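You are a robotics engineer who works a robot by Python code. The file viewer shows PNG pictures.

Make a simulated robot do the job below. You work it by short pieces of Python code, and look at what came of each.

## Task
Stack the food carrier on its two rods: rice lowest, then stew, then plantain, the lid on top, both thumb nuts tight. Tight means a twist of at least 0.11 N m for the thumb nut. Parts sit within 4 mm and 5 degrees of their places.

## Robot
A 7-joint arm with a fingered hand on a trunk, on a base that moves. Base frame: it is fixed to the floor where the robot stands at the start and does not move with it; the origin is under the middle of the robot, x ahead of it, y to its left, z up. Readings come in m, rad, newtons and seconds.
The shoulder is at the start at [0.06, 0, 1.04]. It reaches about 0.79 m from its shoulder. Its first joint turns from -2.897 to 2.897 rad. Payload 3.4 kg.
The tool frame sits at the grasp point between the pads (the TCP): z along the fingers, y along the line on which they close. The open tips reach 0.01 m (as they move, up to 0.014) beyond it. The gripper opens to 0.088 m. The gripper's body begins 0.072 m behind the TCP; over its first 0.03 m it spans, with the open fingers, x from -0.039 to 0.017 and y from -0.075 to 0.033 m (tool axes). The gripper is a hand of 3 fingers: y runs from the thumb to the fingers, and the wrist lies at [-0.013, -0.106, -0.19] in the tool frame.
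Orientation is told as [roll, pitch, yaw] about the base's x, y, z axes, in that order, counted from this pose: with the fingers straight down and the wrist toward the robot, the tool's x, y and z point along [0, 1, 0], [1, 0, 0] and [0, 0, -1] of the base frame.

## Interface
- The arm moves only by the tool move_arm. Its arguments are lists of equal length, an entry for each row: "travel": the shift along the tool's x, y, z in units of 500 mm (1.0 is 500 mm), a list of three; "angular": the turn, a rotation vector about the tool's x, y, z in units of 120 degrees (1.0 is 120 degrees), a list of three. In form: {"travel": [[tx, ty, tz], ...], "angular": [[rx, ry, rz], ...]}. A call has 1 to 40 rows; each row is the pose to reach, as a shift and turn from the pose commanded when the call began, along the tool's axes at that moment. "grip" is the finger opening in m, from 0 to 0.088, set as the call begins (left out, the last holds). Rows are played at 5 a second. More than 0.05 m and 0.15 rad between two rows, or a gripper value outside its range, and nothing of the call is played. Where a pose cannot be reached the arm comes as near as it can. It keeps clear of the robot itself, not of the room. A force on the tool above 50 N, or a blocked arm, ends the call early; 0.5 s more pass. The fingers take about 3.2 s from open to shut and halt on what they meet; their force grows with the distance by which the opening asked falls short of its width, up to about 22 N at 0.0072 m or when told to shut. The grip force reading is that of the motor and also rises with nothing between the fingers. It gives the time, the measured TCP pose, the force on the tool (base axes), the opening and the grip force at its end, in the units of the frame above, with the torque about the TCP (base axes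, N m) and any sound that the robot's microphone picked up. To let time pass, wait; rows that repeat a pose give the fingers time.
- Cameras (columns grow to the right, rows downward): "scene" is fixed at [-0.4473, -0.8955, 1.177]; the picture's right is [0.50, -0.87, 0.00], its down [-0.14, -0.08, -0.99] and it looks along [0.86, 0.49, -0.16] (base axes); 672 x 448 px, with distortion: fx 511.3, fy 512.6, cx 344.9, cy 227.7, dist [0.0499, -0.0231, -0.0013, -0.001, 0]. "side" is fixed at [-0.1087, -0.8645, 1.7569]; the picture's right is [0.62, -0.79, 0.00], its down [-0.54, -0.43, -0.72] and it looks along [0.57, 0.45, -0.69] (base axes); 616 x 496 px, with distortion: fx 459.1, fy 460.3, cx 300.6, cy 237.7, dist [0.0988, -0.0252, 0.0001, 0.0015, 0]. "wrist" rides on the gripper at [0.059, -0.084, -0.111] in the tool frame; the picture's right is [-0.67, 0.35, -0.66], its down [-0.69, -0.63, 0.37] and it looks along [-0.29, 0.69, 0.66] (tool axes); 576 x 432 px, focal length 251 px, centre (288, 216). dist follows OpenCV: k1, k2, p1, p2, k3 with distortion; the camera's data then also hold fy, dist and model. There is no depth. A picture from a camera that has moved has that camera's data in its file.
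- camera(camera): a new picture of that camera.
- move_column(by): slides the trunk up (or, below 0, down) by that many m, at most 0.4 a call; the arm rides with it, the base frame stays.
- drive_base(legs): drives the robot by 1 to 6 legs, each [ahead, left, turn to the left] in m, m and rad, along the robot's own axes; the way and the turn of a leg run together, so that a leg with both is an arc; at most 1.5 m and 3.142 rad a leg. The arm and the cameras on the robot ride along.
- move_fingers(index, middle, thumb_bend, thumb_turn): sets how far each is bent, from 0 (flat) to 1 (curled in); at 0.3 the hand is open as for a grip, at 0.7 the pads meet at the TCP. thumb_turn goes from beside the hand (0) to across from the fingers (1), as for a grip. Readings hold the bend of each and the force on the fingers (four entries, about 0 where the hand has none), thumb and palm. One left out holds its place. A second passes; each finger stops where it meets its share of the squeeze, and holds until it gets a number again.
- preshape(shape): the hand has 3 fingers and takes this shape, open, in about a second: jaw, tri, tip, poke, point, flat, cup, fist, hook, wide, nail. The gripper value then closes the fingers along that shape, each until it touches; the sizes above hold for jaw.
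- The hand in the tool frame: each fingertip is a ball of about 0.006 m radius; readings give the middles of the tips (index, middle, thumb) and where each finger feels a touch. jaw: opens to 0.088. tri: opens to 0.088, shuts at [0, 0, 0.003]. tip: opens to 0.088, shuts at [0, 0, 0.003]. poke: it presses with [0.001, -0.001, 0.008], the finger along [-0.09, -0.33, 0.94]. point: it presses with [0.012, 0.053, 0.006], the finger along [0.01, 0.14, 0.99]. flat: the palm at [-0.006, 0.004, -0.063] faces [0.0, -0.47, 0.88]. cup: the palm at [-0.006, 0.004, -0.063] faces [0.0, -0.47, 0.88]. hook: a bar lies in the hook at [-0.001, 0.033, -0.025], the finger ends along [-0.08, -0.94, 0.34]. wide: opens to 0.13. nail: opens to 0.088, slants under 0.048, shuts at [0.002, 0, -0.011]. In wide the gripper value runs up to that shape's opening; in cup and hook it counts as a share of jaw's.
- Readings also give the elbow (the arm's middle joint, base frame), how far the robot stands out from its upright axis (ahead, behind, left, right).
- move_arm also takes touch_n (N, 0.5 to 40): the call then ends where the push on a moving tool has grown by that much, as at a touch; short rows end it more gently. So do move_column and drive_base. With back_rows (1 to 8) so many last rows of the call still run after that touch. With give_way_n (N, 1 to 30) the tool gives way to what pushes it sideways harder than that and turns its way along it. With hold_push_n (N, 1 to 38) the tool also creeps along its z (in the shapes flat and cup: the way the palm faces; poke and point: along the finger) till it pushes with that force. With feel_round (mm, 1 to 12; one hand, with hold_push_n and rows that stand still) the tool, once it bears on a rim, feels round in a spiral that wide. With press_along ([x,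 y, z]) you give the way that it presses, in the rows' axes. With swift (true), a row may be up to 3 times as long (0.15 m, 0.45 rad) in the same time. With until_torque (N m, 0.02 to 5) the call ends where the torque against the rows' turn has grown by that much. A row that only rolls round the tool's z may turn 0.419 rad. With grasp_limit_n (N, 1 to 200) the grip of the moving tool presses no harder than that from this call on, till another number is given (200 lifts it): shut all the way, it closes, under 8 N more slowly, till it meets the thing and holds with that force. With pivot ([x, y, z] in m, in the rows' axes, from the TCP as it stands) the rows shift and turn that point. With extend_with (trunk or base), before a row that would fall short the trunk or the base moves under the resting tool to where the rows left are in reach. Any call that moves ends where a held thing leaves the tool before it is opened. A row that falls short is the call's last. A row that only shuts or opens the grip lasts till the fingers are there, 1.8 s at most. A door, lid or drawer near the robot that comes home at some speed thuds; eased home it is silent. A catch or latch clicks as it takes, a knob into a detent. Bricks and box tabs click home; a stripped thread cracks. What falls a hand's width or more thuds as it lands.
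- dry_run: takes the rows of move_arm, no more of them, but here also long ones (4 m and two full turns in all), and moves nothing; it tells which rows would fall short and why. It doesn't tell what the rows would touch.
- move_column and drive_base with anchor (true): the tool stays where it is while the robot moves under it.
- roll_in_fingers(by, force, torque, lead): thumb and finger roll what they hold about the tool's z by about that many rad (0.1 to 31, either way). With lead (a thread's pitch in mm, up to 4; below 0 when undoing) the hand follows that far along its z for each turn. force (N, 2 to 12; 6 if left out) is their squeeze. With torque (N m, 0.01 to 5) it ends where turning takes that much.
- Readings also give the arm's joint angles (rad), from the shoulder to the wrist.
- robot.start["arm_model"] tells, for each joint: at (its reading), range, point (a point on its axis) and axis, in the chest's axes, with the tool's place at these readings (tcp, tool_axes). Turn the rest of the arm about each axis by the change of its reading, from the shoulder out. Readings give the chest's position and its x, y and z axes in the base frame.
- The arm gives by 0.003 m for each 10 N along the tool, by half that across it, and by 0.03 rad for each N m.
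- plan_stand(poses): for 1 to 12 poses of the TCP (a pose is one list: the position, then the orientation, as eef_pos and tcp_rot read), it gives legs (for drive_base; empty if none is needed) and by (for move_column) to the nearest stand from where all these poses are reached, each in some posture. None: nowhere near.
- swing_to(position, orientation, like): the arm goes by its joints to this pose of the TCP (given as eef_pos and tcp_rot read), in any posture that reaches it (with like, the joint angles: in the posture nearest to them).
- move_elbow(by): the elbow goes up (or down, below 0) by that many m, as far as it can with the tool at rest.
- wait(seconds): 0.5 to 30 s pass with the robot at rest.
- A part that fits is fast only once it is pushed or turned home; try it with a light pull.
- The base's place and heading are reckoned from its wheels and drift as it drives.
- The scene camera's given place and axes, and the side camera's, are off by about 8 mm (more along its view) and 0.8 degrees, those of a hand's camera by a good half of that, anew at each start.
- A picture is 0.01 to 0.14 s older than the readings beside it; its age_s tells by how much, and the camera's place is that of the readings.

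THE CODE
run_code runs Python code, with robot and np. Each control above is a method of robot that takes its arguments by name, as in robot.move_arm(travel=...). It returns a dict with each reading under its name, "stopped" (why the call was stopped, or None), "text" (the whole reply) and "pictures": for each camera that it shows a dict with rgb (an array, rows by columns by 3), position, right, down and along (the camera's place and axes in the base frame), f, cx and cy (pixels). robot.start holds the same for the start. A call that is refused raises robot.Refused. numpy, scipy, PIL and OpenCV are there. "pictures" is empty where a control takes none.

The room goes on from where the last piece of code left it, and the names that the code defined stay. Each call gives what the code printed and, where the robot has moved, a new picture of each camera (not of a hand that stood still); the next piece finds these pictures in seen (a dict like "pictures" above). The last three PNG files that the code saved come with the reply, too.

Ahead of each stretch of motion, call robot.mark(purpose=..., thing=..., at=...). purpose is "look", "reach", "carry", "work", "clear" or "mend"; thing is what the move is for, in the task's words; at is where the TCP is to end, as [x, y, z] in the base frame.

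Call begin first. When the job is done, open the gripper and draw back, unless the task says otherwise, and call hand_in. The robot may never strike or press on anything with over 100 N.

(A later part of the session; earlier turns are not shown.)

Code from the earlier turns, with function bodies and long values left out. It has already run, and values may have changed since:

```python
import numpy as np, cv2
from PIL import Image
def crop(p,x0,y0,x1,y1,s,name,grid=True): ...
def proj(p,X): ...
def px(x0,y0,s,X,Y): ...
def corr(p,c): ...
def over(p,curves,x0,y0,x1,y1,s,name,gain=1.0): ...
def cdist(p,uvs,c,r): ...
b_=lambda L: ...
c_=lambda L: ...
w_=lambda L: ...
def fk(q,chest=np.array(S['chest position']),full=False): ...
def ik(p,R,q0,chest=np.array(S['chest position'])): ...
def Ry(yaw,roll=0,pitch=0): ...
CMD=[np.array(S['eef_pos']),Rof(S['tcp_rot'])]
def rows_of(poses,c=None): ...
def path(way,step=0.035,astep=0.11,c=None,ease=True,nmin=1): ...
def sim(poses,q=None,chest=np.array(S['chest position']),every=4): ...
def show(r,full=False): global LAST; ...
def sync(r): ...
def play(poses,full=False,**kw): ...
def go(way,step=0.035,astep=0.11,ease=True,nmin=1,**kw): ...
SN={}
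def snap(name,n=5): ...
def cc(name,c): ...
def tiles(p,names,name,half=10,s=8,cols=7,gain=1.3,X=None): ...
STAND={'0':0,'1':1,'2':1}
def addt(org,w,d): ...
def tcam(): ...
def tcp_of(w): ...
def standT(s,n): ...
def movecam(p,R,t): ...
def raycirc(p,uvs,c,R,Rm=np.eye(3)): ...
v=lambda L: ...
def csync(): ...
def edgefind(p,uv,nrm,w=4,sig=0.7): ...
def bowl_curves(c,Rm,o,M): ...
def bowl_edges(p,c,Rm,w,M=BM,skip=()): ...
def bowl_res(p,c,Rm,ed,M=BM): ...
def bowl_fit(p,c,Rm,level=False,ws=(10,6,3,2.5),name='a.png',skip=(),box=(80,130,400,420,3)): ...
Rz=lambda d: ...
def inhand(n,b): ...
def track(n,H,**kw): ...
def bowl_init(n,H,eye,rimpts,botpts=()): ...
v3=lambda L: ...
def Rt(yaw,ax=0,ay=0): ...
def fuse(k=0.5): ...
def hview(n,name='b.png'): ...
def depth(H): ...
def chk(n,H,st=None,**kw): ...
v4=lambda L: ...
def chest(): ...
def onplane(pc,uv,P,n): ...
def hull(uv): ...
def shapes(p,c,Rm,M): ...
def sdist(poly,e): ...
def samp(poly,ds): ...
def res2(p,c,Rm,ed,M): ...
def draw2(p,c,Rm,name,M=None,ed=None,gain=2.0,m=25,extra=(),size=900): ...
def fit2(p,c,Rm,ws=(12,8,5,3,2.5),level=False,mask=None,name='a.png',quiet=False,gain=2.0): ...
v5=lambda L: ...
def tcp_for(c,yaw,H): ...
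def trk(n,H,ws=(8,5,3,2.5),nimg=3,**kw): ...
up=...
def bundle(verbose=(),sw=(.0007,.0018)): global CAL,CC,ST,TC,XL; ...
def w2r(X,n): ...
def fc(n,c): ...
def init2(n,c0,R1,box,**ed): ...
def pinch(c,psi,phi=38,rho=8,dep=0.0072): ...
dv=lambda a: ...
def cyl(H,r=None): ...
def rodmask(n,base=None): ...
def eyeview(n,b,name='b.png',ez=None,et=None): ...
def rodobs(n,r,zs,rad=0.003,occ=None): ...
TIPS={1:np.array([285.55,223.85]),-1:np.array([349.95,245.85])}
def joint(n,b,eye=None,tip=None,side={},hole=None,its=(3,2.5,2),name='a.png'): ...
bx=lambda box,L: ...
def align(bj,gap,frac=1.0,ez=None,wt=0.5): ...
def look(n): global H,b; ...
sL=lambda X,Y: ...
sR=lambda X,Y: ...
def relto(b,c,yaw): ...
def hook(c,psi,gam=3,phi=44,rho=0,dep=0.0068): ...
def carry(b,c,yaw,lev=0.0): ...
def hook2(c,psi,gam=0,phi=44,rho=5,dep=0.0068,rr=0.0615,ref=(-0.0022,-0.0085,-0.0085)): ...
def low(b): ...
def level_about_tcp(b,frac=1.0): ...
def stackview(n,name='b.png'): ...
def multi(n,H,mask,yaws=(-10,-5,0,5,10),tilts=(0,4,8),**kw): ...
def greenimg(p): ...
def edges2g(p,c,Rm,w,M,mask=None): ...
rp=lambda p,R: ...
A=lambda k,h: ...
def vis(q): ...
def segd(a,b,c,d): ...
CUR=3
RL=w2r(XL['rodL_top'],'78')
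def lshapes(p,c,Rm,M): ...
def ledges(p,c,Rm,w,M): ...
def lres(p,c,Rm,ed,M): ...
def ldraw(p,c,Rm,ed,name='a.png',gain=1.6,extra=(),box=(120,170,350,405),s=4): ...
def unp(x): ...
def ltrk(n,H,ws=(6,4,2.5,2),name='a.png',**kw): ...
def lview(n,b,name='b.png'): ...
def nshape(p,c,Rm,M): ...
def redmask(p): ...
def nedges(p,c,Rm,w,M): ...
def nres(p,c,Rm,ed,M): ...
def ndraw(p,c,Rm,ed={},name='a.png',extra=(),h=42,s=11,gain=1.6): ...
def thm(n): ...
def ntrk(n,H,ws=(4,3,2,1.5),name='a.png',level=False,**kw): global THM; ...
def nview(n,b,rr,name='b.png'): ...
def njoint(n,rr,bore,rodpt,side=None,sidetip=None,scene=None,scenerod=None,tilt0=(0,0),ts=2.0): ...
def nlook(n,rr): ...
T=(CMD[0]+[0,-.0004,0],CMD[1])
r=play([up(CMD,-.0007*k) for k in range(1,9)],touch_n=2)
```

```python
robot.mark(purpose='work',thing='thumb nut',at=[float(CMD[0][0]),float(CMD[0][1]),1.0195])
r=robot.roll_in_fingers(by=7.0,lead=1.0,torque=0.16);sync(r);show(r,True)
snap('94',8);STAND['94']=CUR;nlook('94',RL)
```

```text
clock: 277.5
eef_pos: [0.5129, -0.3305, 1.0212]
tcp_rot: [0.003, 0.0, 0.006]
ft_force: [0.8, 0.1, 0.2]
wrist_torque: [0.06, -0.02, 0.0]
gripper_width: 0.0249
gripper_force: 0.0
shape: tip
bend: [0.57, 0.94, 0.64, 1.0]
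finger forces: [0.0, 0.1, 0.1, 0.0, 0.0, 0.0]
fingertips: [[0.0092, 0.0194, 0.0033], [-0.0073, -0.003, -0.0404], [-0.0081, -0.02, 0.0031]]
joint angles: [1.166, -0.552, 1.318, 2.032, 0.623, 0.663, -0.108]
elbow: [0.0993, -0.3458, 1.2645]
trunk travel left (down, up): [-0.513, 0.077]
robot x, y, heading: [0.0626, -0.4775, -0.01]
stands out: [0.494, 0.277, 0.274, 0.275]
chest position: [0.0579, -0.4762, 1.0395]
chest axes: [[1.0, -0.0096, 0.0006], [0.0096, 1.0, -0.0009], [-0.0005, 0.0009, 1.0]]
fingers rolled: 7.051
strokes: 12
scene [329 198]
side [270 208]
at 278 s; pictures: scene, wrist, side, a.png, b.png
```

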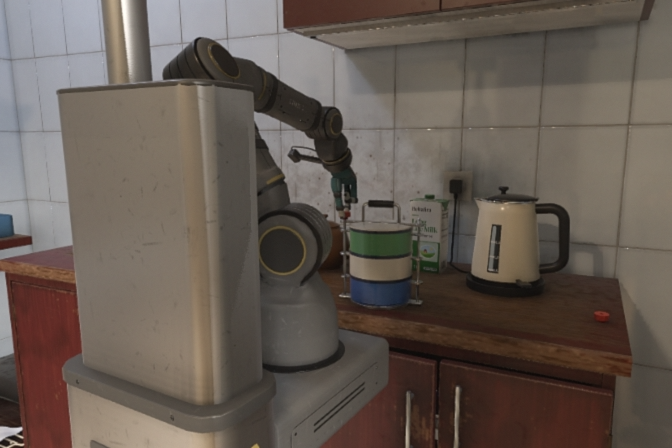

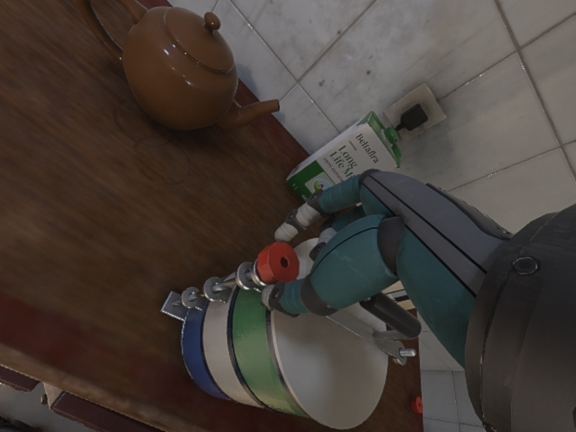

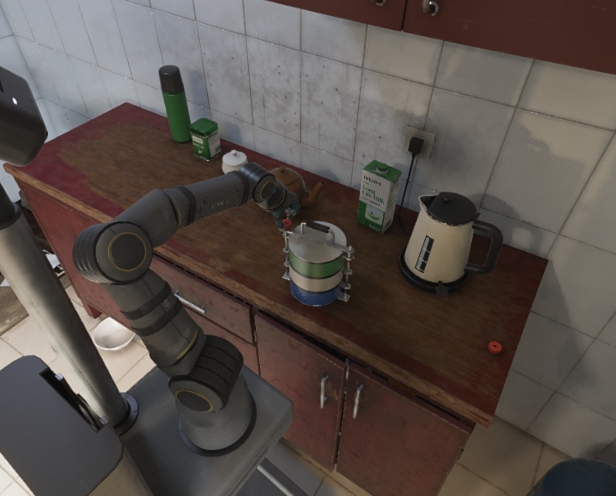

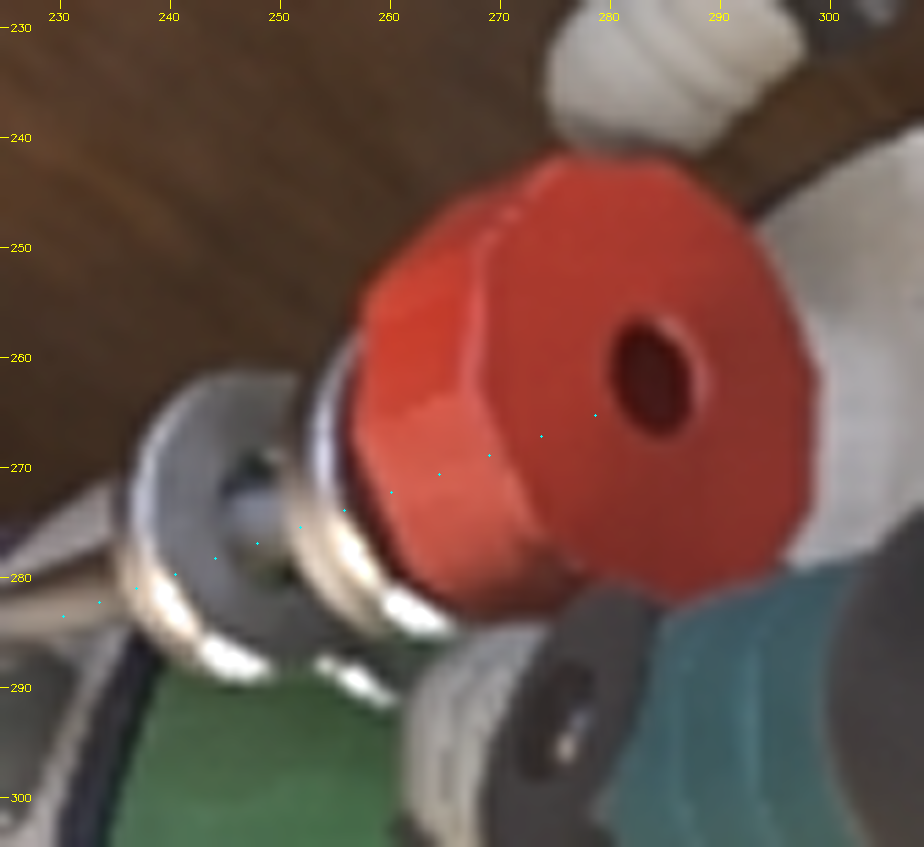

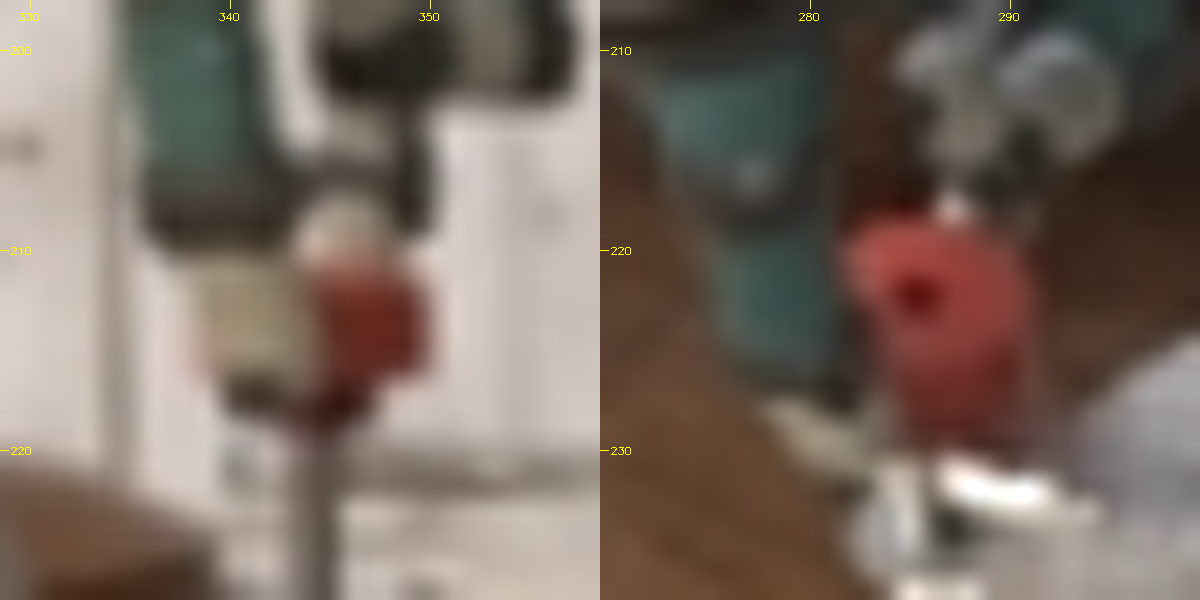

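```python
r=robot.roll_in_fingers(by=20.0,lead=1.1,torque=0.16);sync(r);show(r,True)
snap('95',8);STAND['95']=CUR;nlook('95',RL)
```

```text
clock: 341.1
eef_pos: [0.5136, -0.3308, 1.02]
tcp_rot: [0.001, -0.001, -0.104]
ft_force: [0.3, 0.4, 1.3]
mean force: [0.13, -0.2, -0.02]
wrist_torque: [0.01, -0.01, -0.01]
gripper_width: 0.0305
gripper_force: 0.1
shape: tip
bend: [0.56, 0.94, 0.57, 1.0]
finger forces: [0.0, 0.1, 0.0, 0.1, 0.0, 0.0]
fingertips: [[0.0006, 0.0207, 0.0027], [-0.0081, -0.0032, -0.0414], [-0.0004, -0.0221, 0.0032]]
joint angles: [1.183, -0.597, 1.349, 2.019, 0.557, 0.674, 0.075]
elbow: [0.0988, -0.338, 1.2599]
trunk travel left (down, up): [-0.513, 0.077]
robot x, y, heading: [0.0626, -0.4775, -0.01]
stands out: [0.495, 0.277, 0.274, 0.275]
chest position: [0.0579, -0.4762, 1.0395]
chest axes: [[1.0, -0.0097, 0.0006], [0.0097, 1.0, -0.001], [-0.0005, 0.001, 1.0]]
fingers rolled: 16.458
strokes: 25
stopped: the twist at the wrist rose to the torque asked for
scene [329 198]
side [270 208]
at 341 s; pictures: scene, wrist, side, a.png, b.png
```

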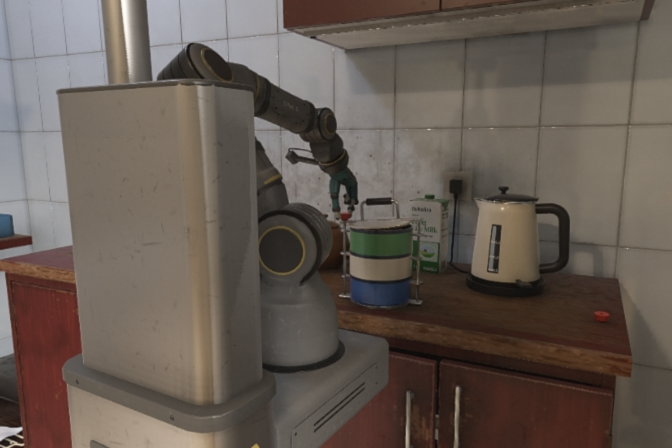

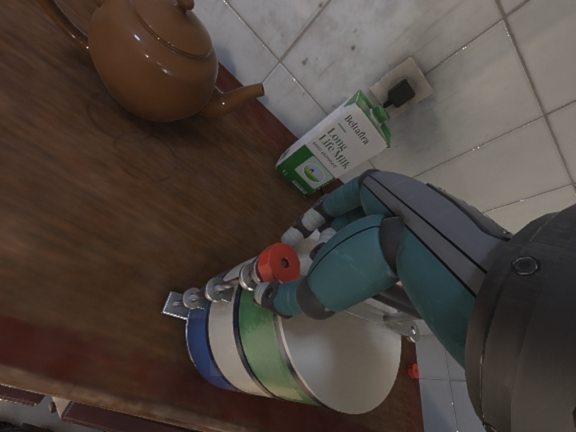

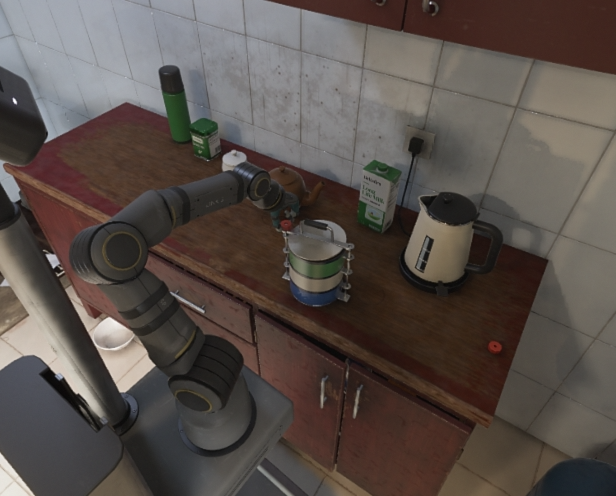

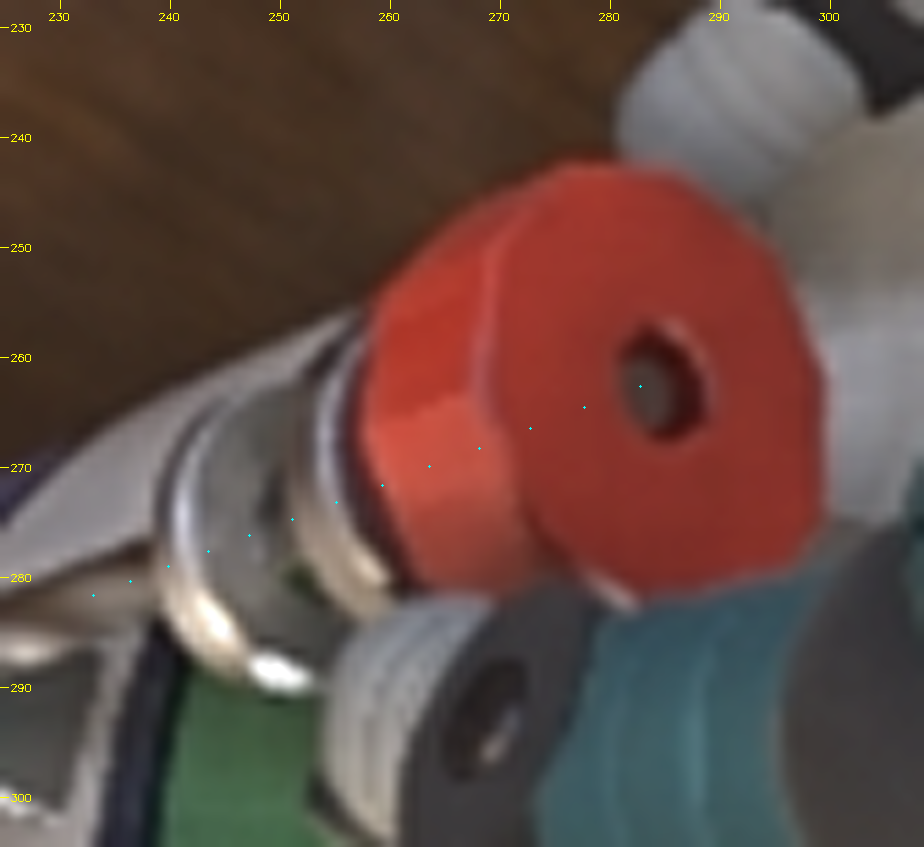

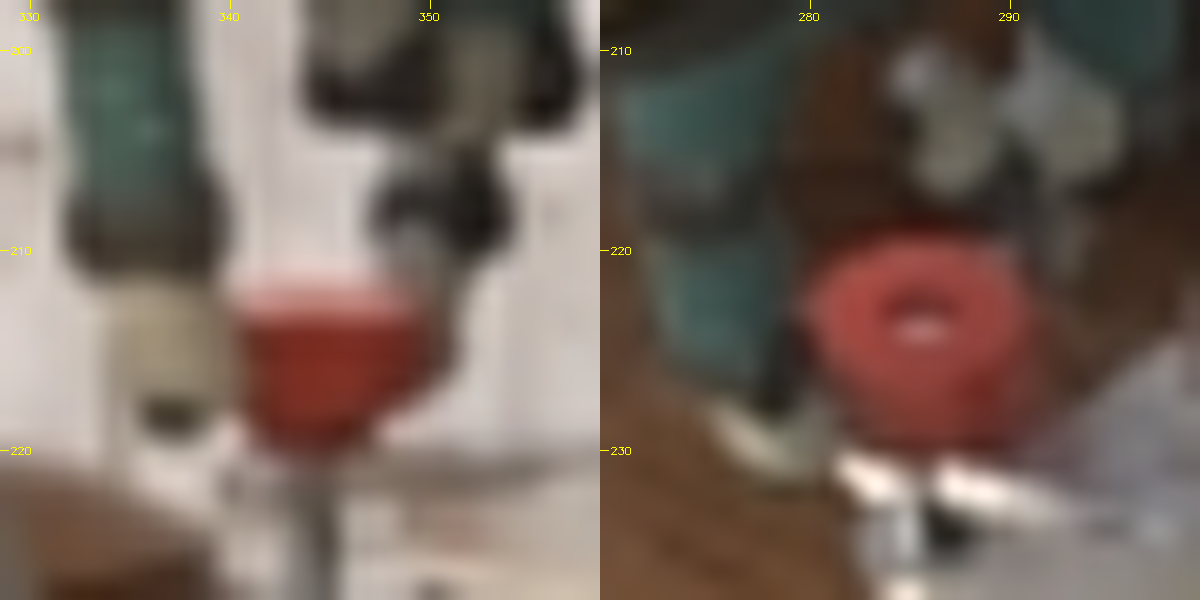

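```python
Image.fromarray(np.vstack([crop(np.clip(SN[n]['scene']['rgb']*1.5,0,255),330,192,430,242,12,None) for n in ('94','95')])).save('a.png')
Image.fromarray(np.vstack([crop(np.clip(SN[n]['side']['rgb']*1.5,0,255),270,212,370,272,10,None) for n in ('94','95')])).save('b.png')
crop(np.clip(SN['95']['wrist']['rgb']*1.5,0,255),220,230,440,430,5,'c.png')
```

```text
at 341 s; pictures: a.png, b.png, c.png
```

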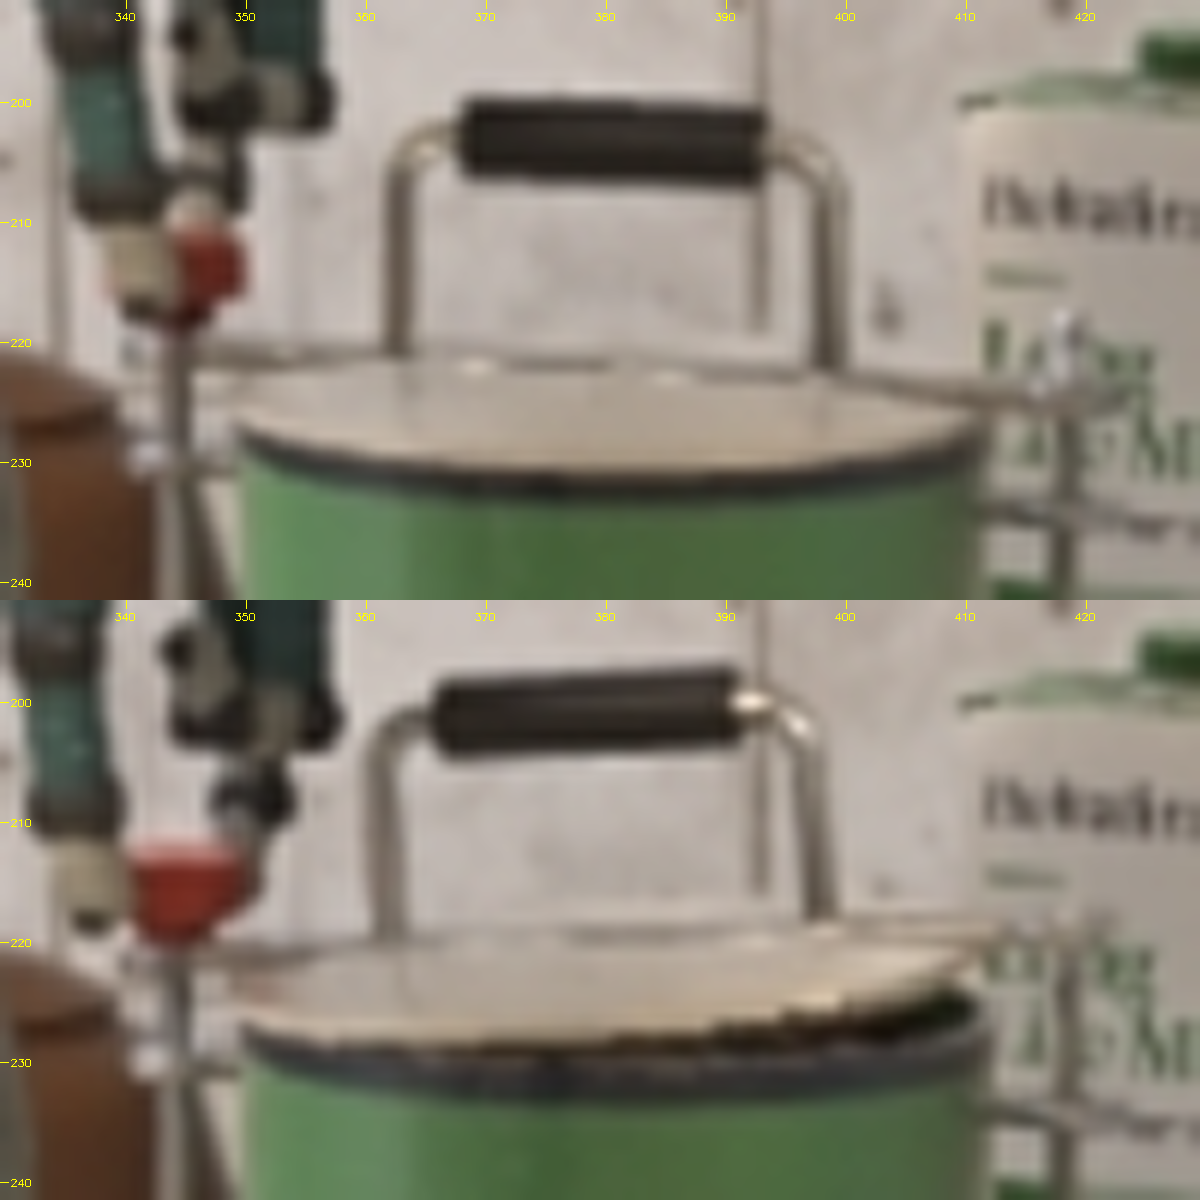

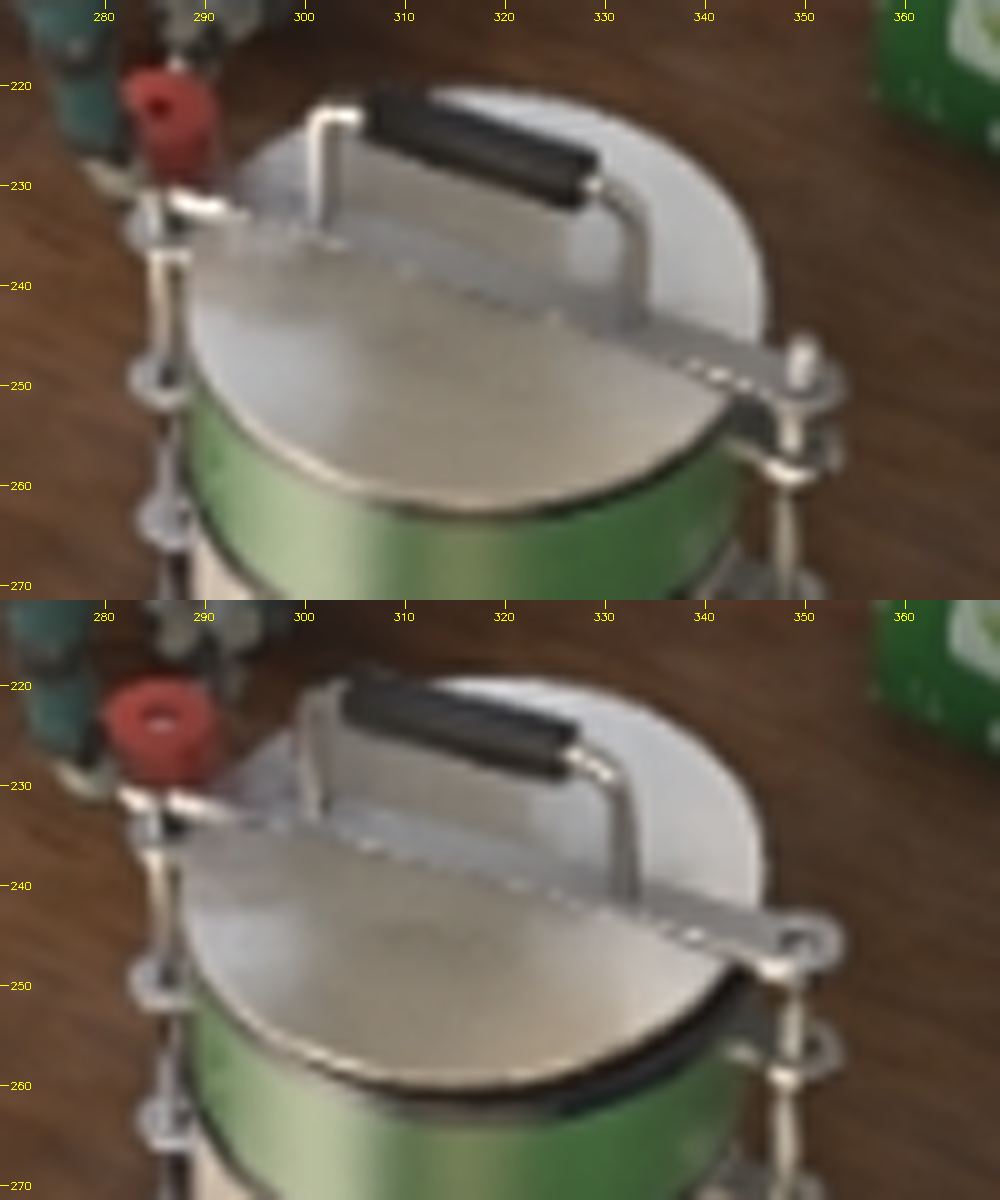

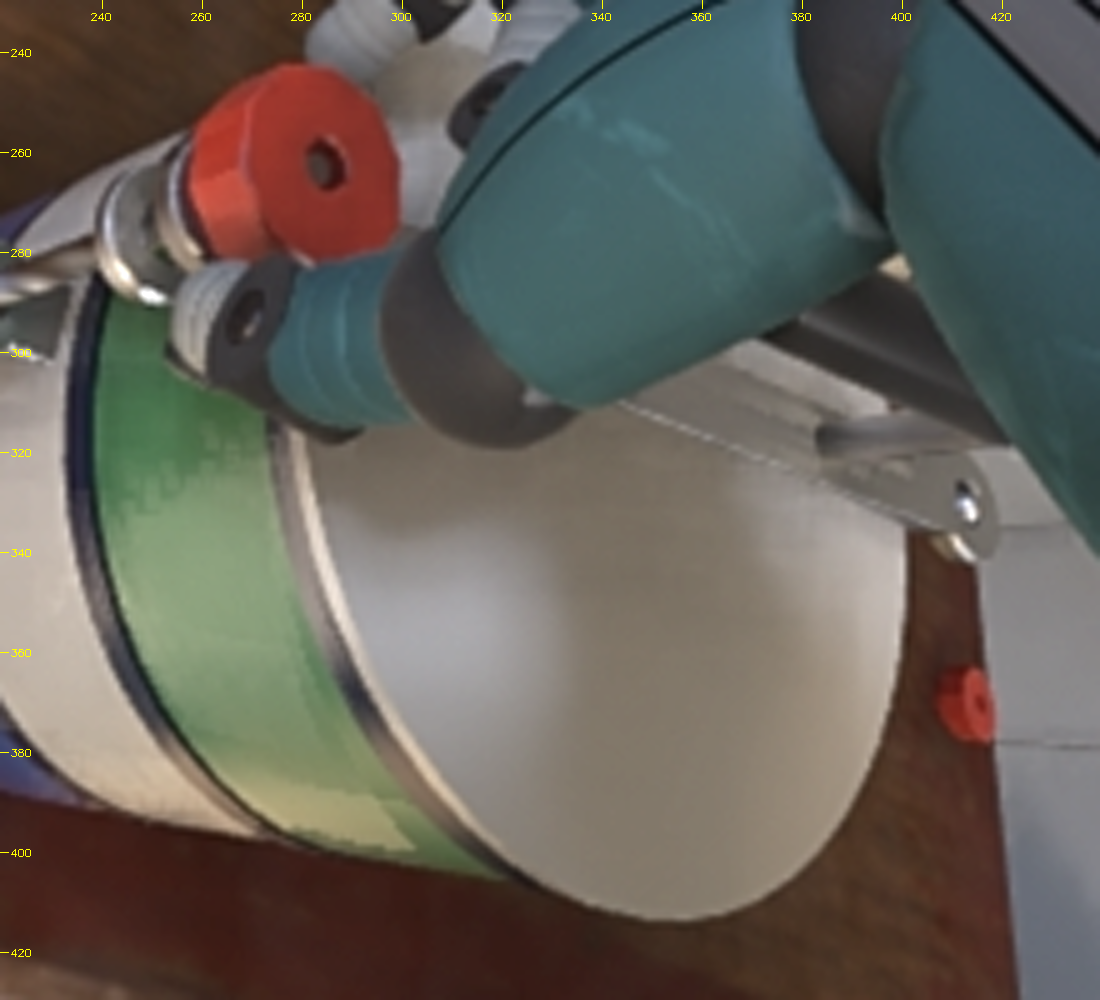

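```python
robot.mark(purpose='mend',thing='thumb nut',at=CMD[0].tolist())
r=robot.roll_in_fingers(by=-2.4,lead=-1.2,force=9,torque=0.3);sync(r);show(r,True)
snap('96',8);STAND['96']=CUR;nlook('96',RL)
def lidcmp(ns,name='c.png'): Image.fromarray(np.vstack([crop(np.clip(SN[n]['scene']['rgb']*1.5,0,255),330,194,430,238,12,None) for n in ns])).save(name)
lidcmp(('94','96'))
```

```text
clock: 350.8
eef_pos: [0.5095, -0.334, 1.0201]
tcp_rot: [-0.001, 0.0, 2.3]
ft_force: [0.2, 0.1, -1.0]
mean force: [-0.06, -0.29, 0.0]
wrist_torque: [-0.01, -0.01, 0.01]
gripper_width: 0.0323
gripper_force: 0.1
shape: tip
bend: [0.55, 0.93, 0.56, 1.0]
finger forces: [0.0, 0.0, 0.0, 0.1, 0.0, 0.1]
fingertips: [[-0.0003, 0.0216, 0.0031], [-0.0071, -0.0025, -0.0395], [-0.0001, -0.0243, 0.0032]]
joint angles: [0.44, 0.766, 1.025, 1.236, -0.01, 1.627, -1.819]
elbow: [0.3058, -0.534, 1.2161]
trunk travel left (down, up): [-0.513, 0.077]
robot x, y, heading: [0.0626, -0.4775, -0.01]
stands out: [0.586, 0.277, 0.274, 0.275]
chest position: [0.0584, -0.4766, 1.0395]
chest axes: [[1.0, -0.0097, 0.0], [0.0097, 1.0, -0.0006], [0.0, 0.0006, 1.0]]
fingers rolled: -2.409
strokes: 2
scene [329 198]
side [270 208]
at 351 s; pictures: scene, wrist, side, a.png, b.png, c.png
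```

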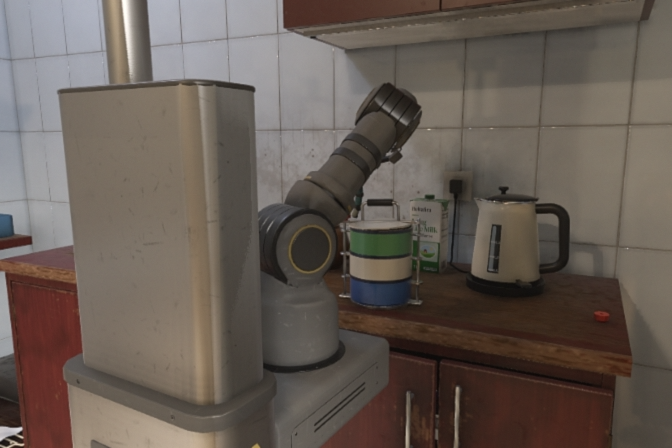

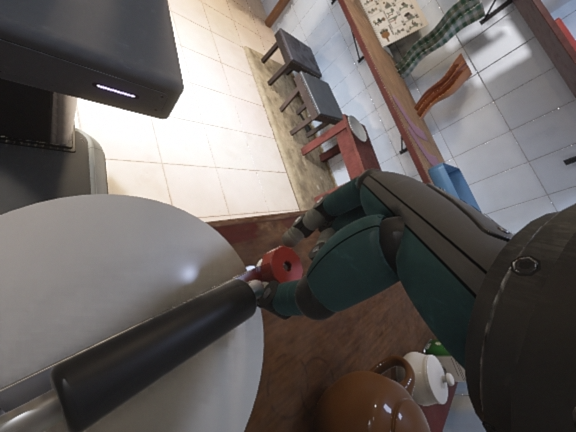

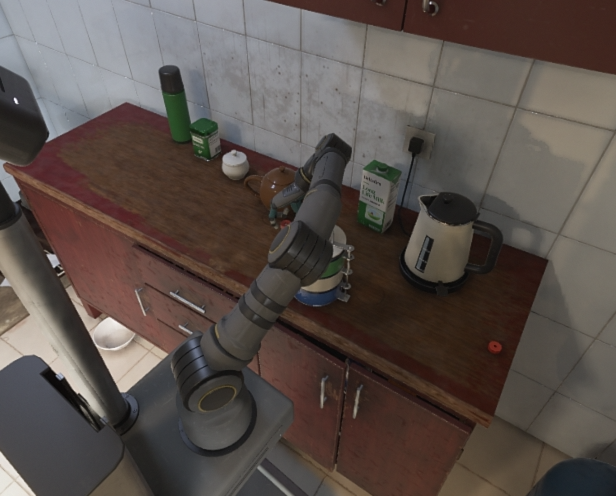

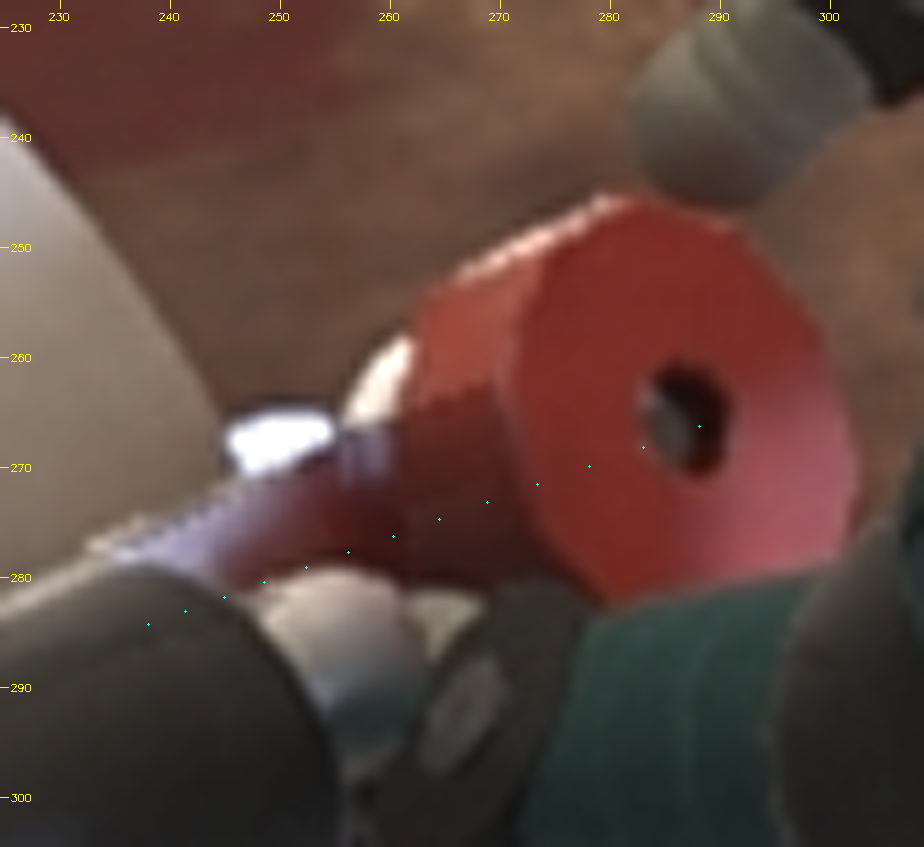

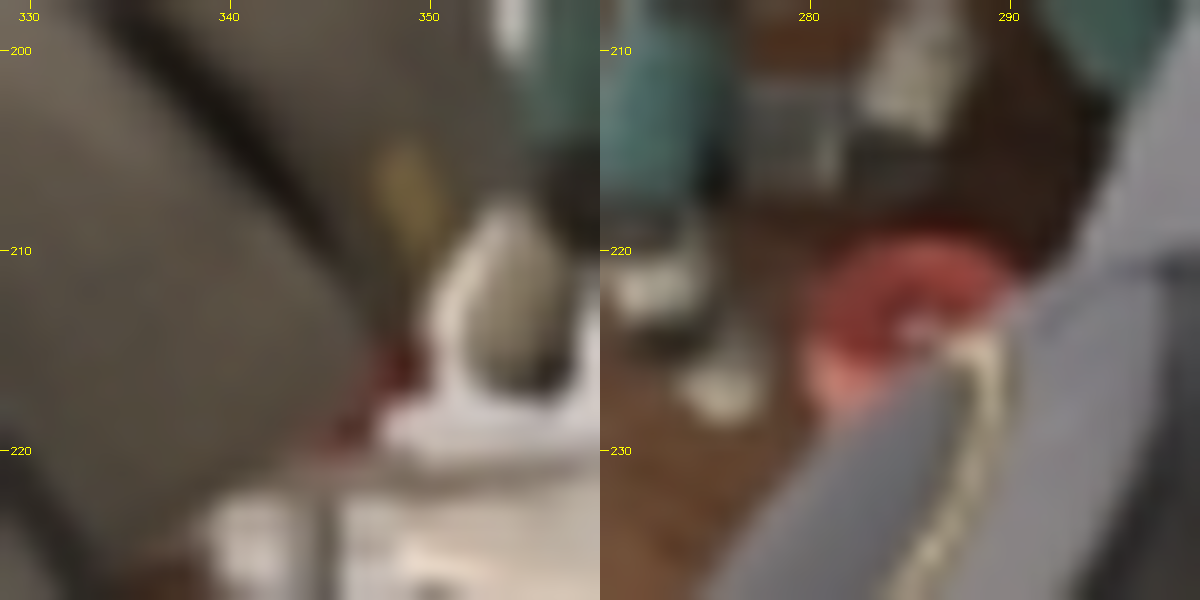

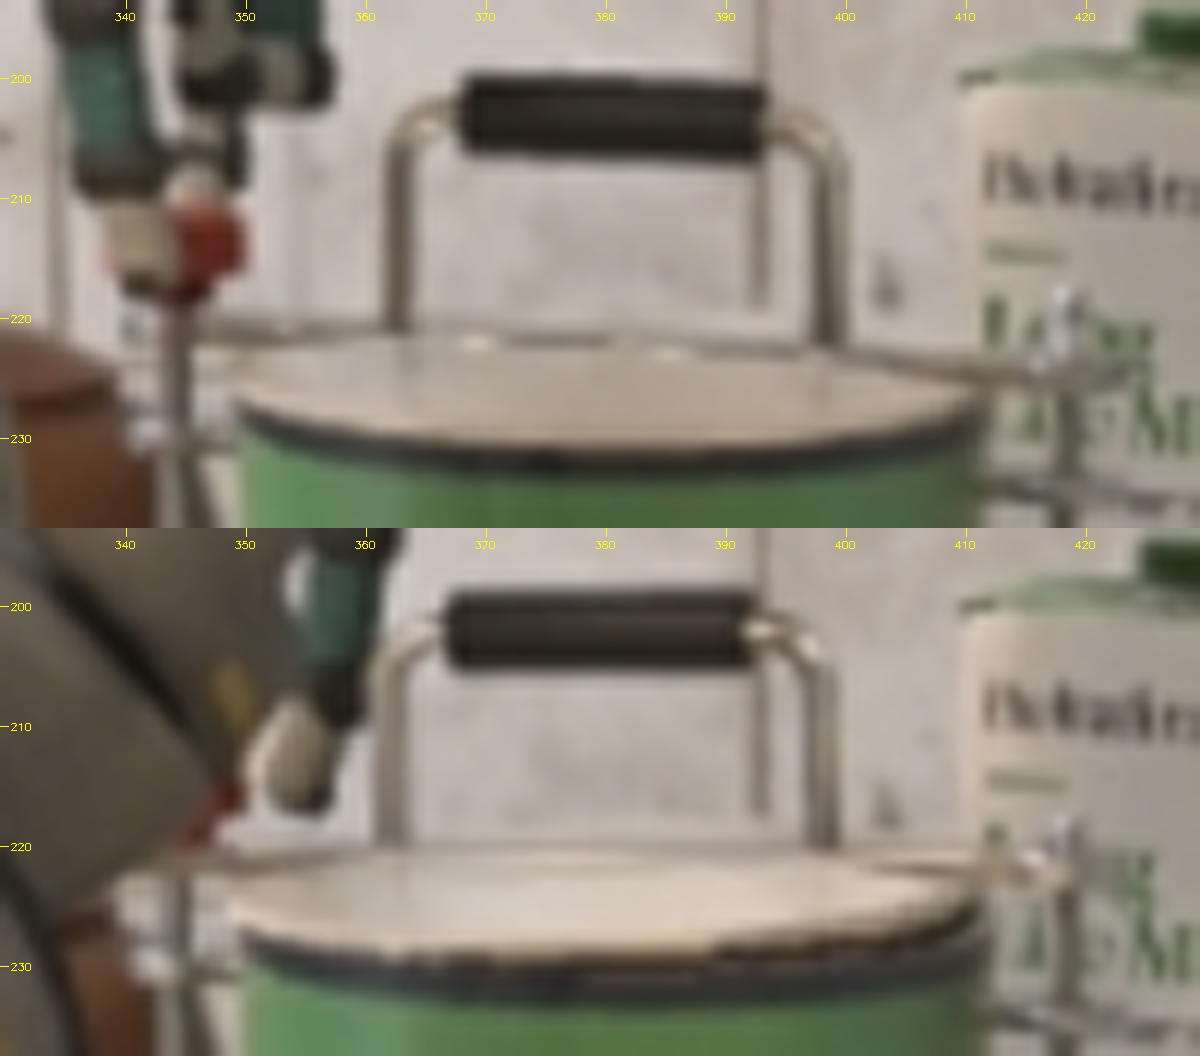

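```python
print(list(SN))
res=[]
for n in SN:
    if 'wrist' not in SN[n] or n not in STAND: continue
    try: X=w2r(XL['rodL_base'],n)
    except Exception: continue
    w=cc(n,'wrist');u=proj(w,X);d=X-w['position']
    if 0<u[0]<576 and 0<u[1]<432 and d@w['along']>0: res.append((n,u.round(),np.linalg.norm(d).round(3),np.degrees(np.arcsin(d[2]/np.linalg.norm(d))).round()))
for x in res: print(x)
n0=[n for n in SN if n in('0','1','2')][0]
Image.fromarray(np.vstack([crop(np.clip(SN[n0]['scene']['rgb']*1.5,0,255),332,282,432,314,12,None),crop(np.clip(SN['77']['scene']['rgb']*1.5,0,255),332,282,432,314,12,None)])).save('a.png')
crop(np.clip(SN[n0]['side']['rgb']*1.5,0,255),275,255,360,315,12,'b.png')
crop(np.clip(SN['61']['wrist']['rgb']*1.8,0,255),35,200,255,400,5,'c.png')
```

```text
['1', '2', '0', '3', '4', '5', '6', '7', '8', '9', '10', '11', '12', '13', '14', '15', '16', '17', '18', '19', '20', '21', '22', '23', '24', '25', '26', '27', '28', '29', '30', '31', '32', '33', '34', '35', '36', '37', '38', '39', '40', '41', '42', '43', '44', '45', '46', '47', '48', '49', '50', '51', '52', '53', '54', '55', '56', '57', '58', '59', '60', '61', '62', '63', '64', '65', '66', '67', '68', '69', '70', '71', '72', '73', '74', '75', '76', '77', '78', '79', '80', '81', '82', '83', '84', '85', '86', '87', '88', '89', '90', '91', '92', '93', '94', '95', '96']
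('1', array([308., 230.]), np.float64(0.664), np.float64(-38.0))
('2', array([485., 404.]), np.float64(0.777), np.float64(-16.0))
('0', array([285., 192.]), np.float64(0.66), np.float64(-39.0))
('3', array([485., 404.]), np.float64(0.777), np.float64(-16.0))
('4', array([520., 402.]), np.float64(0.768), np.float64(-12.0))
('5', array([520., 402.]), np.float64(0.768), np.float64(-12.0))
('6', array([520., 405.]), np.float64(0.763), np.float64(-12.0))
('7', array([522., 415.]), np.float64(0.76), np.float64(-12.0))
('8', array([513., 414.]), np.float64(0.762), np.float64(-13.0))
('9', array([513., 414.]), np.float64(0.762), np.float64(-13.0))
('10', array([513., 414.]), np.float64(0.762), np.float64(-13.0))
('17', array([446., 380.]), np.float64(0.799), np.float64(-14.0))
('18', array([442., 387.]), np.float64(0.801), np.float64(-6.0))
('19', array([433., 392.]), np.float64(0.805), np.float64(-8.0))
('20', array([376., 360.]), np.float64(0.812), np.float64(-11.0))
('21', array([310., 337.]), np.float64(0.5), np.float64(-18.0))
('23', array([184., 273.]), np.float64(0.173), np.float64(-26.0))
('24', array([186., 270.]), np.float64(0.172), np.float64(-25.0))
('25', array([170., 239.]), np.float64(0.155), np.float64(-26.0))
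('26', array([162., 244.]), np.float64(0.156), np.float64(-28.0))
('27', array([130., 268.]), np.float64(0.165), np.float64(-32.0))
('28', array([159., 246.]), np.float64(0.152), np.float64(-28.0))
('29', array([153., 275.]), np.float64(0.158), np.float64(-27.0))
('30', array([164., 258.]), np.float64(0.162), np.float64(-23.0))
('31', array([146., 250.]), np.float64(0.164), np.float64(-24.0))
('32', array([150., 248.]), np.float64(0.163), np.float64(-23.0))
('33', array([113., 272.]), np.float64(0.167), np.float64(-30.0))
('34', array([113., 272.]), np.float64(0.167), np.float64(-30.0))
('36', array([  8., 375.]), np.float64(0.289), np.float64(-53.0))
('37', array([ 26., 361.]), np.float64(0.273), np.float64(-51.0))
('38', array([142., 228.]), np.float64(0.195), np.float64(-27.0))
('39', array([144., 228.]), np.float64(0.193), np.float64(-27.0))
('56', array([326., 423.]), np.float64(0.342), np.float64(-20.0))
('60', array([ 81., 270.]), np.float64(0.197), np.float64(-41.0))
('61', array([ 77., 273.]), np.float64(0.198), np.float64(-41.0))
('72', array([ 25., 302.]), np.float64(0.291), np.float64(-52.0))
('73', array([ 27., 303.]), np.float64(0.287), np.float64(-52.0))
('74', array([ 42., 291.]), np.float64(0.272), np.float64(-50.0))
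('75', array([ 66., 275.]), np.float64(0.254), np.float64(-47.0))
('81', array([100., 269.]), np.float64(0.372), np.float64(-76.0))
('82', array([106., 259.]), np.float64(0.359), np.float64(-77.0))
('83', array([109., 257.]), np.float64(0.359), np.float64(-76.0))
('84', array([111., 252.]), np.float64(0.34), np.float64(-75.0))
('85', array([111., 252.]), np.float64(0.34), np.float64(-75.0))
('86', array([107., 259.]), np.float64(0.375), np.float64(-76.0))
('87', array([331., 394.]), np.float64(0.236), np.float64(-41.0))
('88', array([355., 418.]), np.float64(0.205), np.float64(-36.0))
('89', array([355., 418.]), np.float64(0.205), np.float64(-36.0))
('90', array([168., 306.]), np.float64(0.343), np.float64(-71.0))
('91', array([171., 306.]), np.float64(0.331), np.float64(-71.0))
('92', array([174., 304.]), np.float64(0.326), np.float64(-70.0))
('93', array([175., 303.]), np.float64(0.321), np.float64(-70.0))
('94', array([175., 305.]), np.float64(0.32), np.float64(-70.0))
('95', array([176., 304.]), np.float64(0.317), np.float64(-70.0))
('96', array([179., 305.]), np.float64(0.318), np.float64(-69.0))
at 351 s; pictures: a.png, b.png, c.png
```

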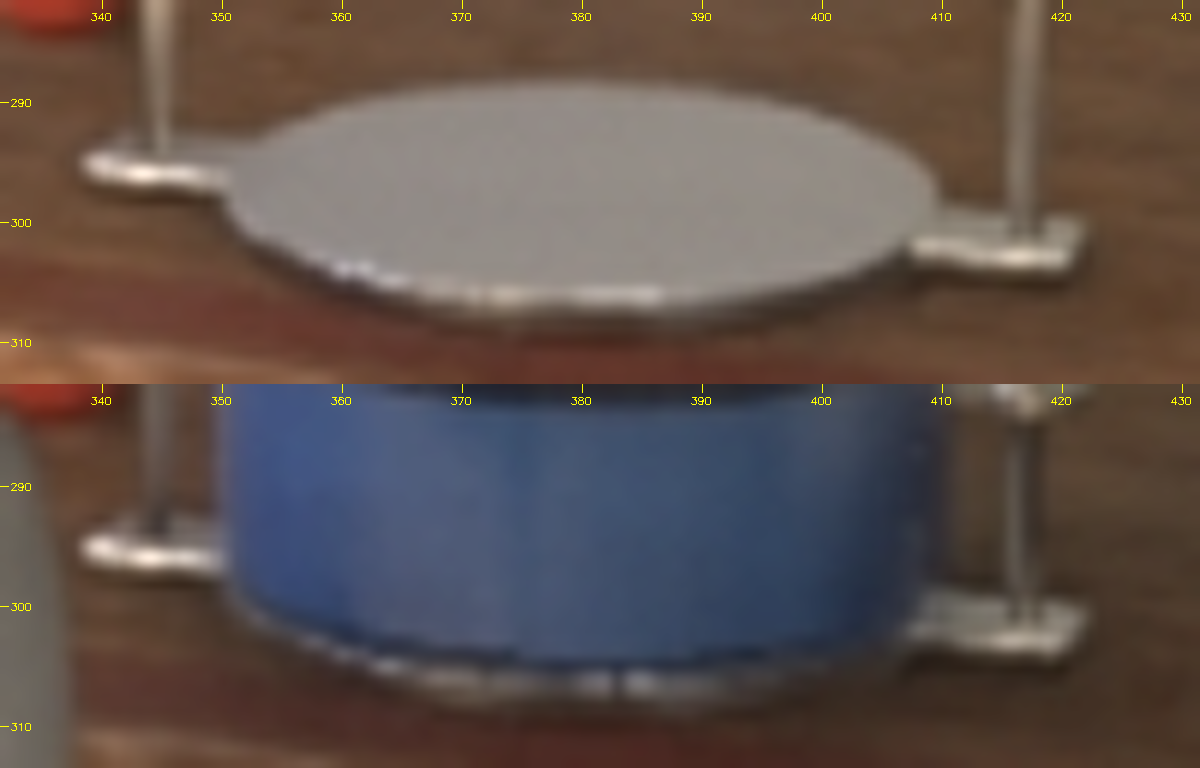

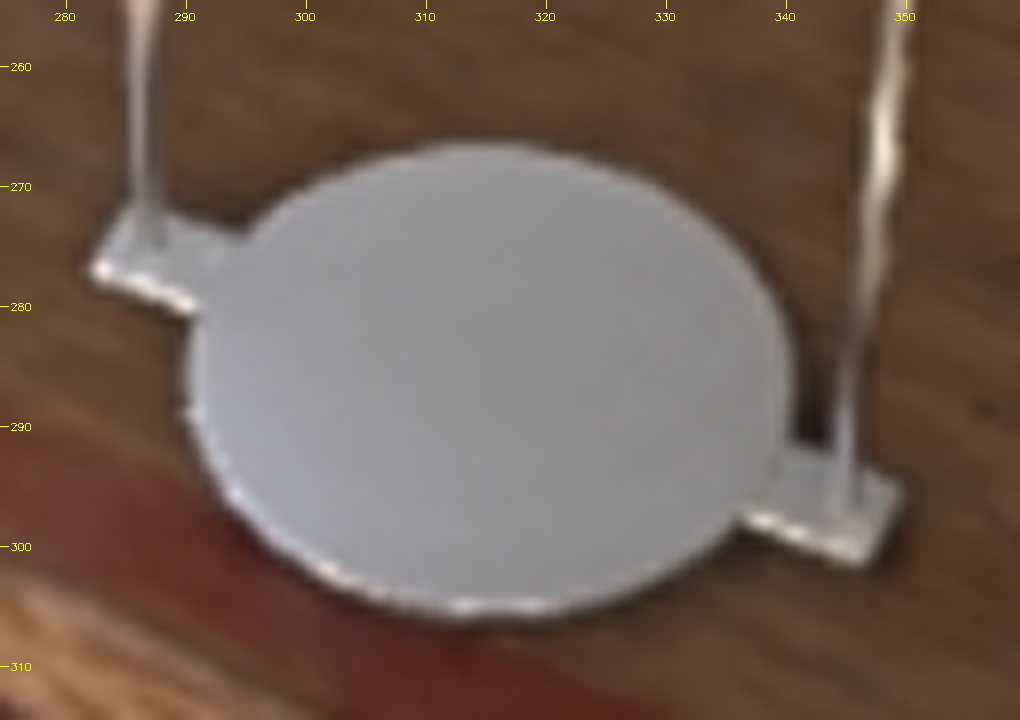

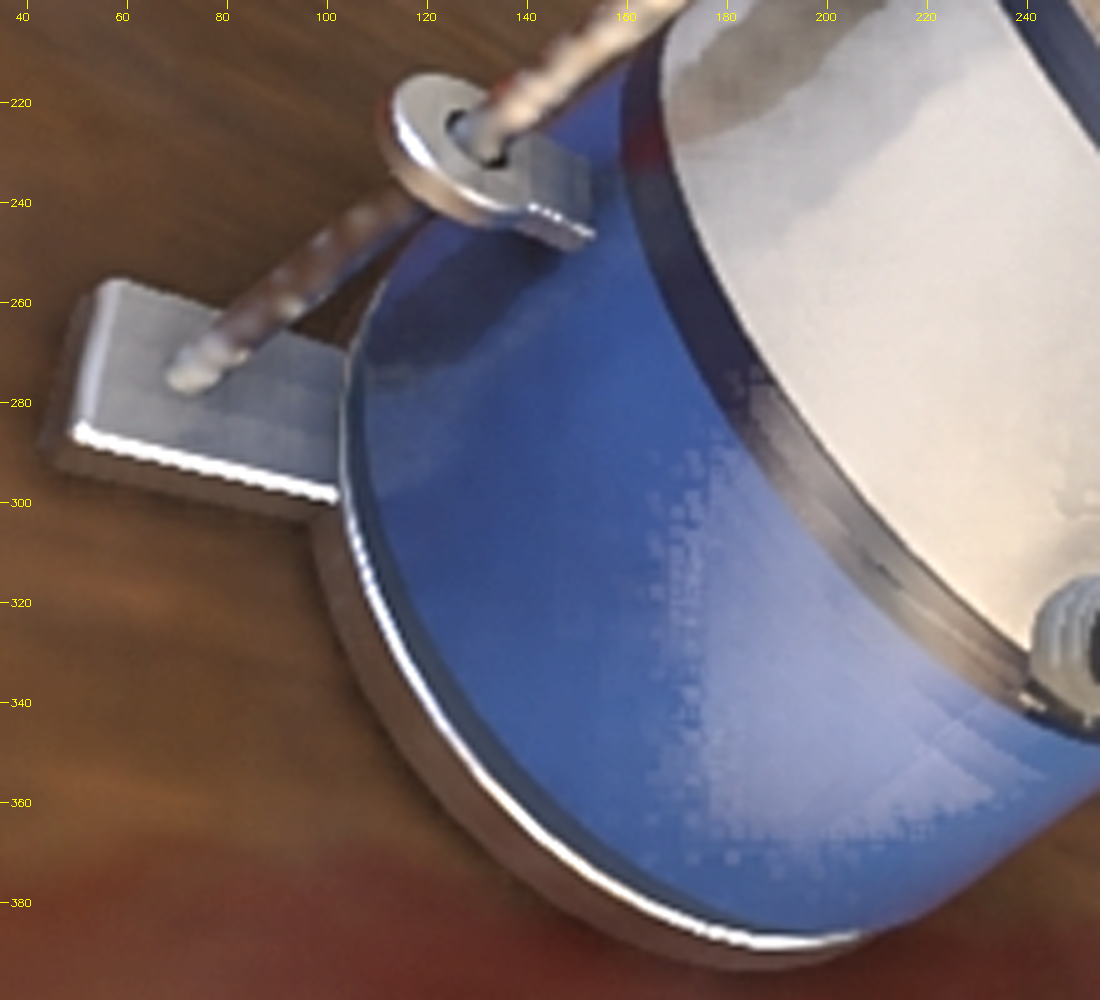

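```python
T=(CMD[0]+CMD[1]@np.array([-.0038,0,0]),CMD[1])
robot.mark(purpose='mend',thing='thumb nut',at=T[0].tolist())
r=go([T],step=.002,touch_n=4)
r=robot.roll_in_fingers(by=-2.6,lead=-1.2);sync(r);show(r,True)
snap('97',8);STAND['97']=CUR;nlook('97',RL)
lidcmp(('94','97'))
```

```text
t 351.8 stop None pos [0.5112, -0.3313, 1.0211] rot [  0.06   0.   131.78] F [-0.5, 0.4, -0.6] T [-0.01, 0.0, 0.0] w 0.0326 0.1 ff [0.0, 0.1, 0.0, 0.0, 0.0, 0.1]
   cmd [ 0.5123 -0.3315  1.0201] [ -0.06   0.   131.78] q [0.426, 0.775, 1.021, 1.216, -0.014, 1.632, -1.813]
clock: 376.8
eef_pos: [0.5115, -0.3315, 1.0197]
tcp_rot: [0.0, 0.0, 1.755]
ft_force: [0.4, -0.4, -0.3]
mean force: [-0.08, 0.26, 0.16]
wrist_torque: [0.03, -0.01, 0.0]
gripper_width: 0.0291
gripper_force: 0.0
shape: tip
bend: [0.54, 0.93, 0.56, 1.0]
finger forces: [0.1, 0.0, 0.1, 0.0, 0.1, 0.1]
fingertips: [[-0.0004, 0.0214, 0.0039], [-0.0071, -0.0025, -0.0395], [0.0001, -0.0226, 0.0017]]
joint angles: [0.585, 0.501, 0.929, 1.529, 0.264, 1.251, -1.576]
elbow: [0.2531, -0.5378, 1.2571]
trunk travel left (down, up): [-0.513, 0.077]
robot x, y, heading: [0.0626, -0.4775, -0.01]
stands out: [0.529, 0.277, 0.274, 0.275]
chest position: [0.0593, -0.4766, 1.0394]
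chest axes: [[1.0, -0.0097, 0.0002], [0.0097, 1.0, -0.0005], [-0.0002, 0.0005, 1.0]]
fingers rolled: -2.601
strokes: 3
scene [329 198]
side [270 208]
at 377 s; pictures: scene, wrist, side, a.png, b.png, c.png
```

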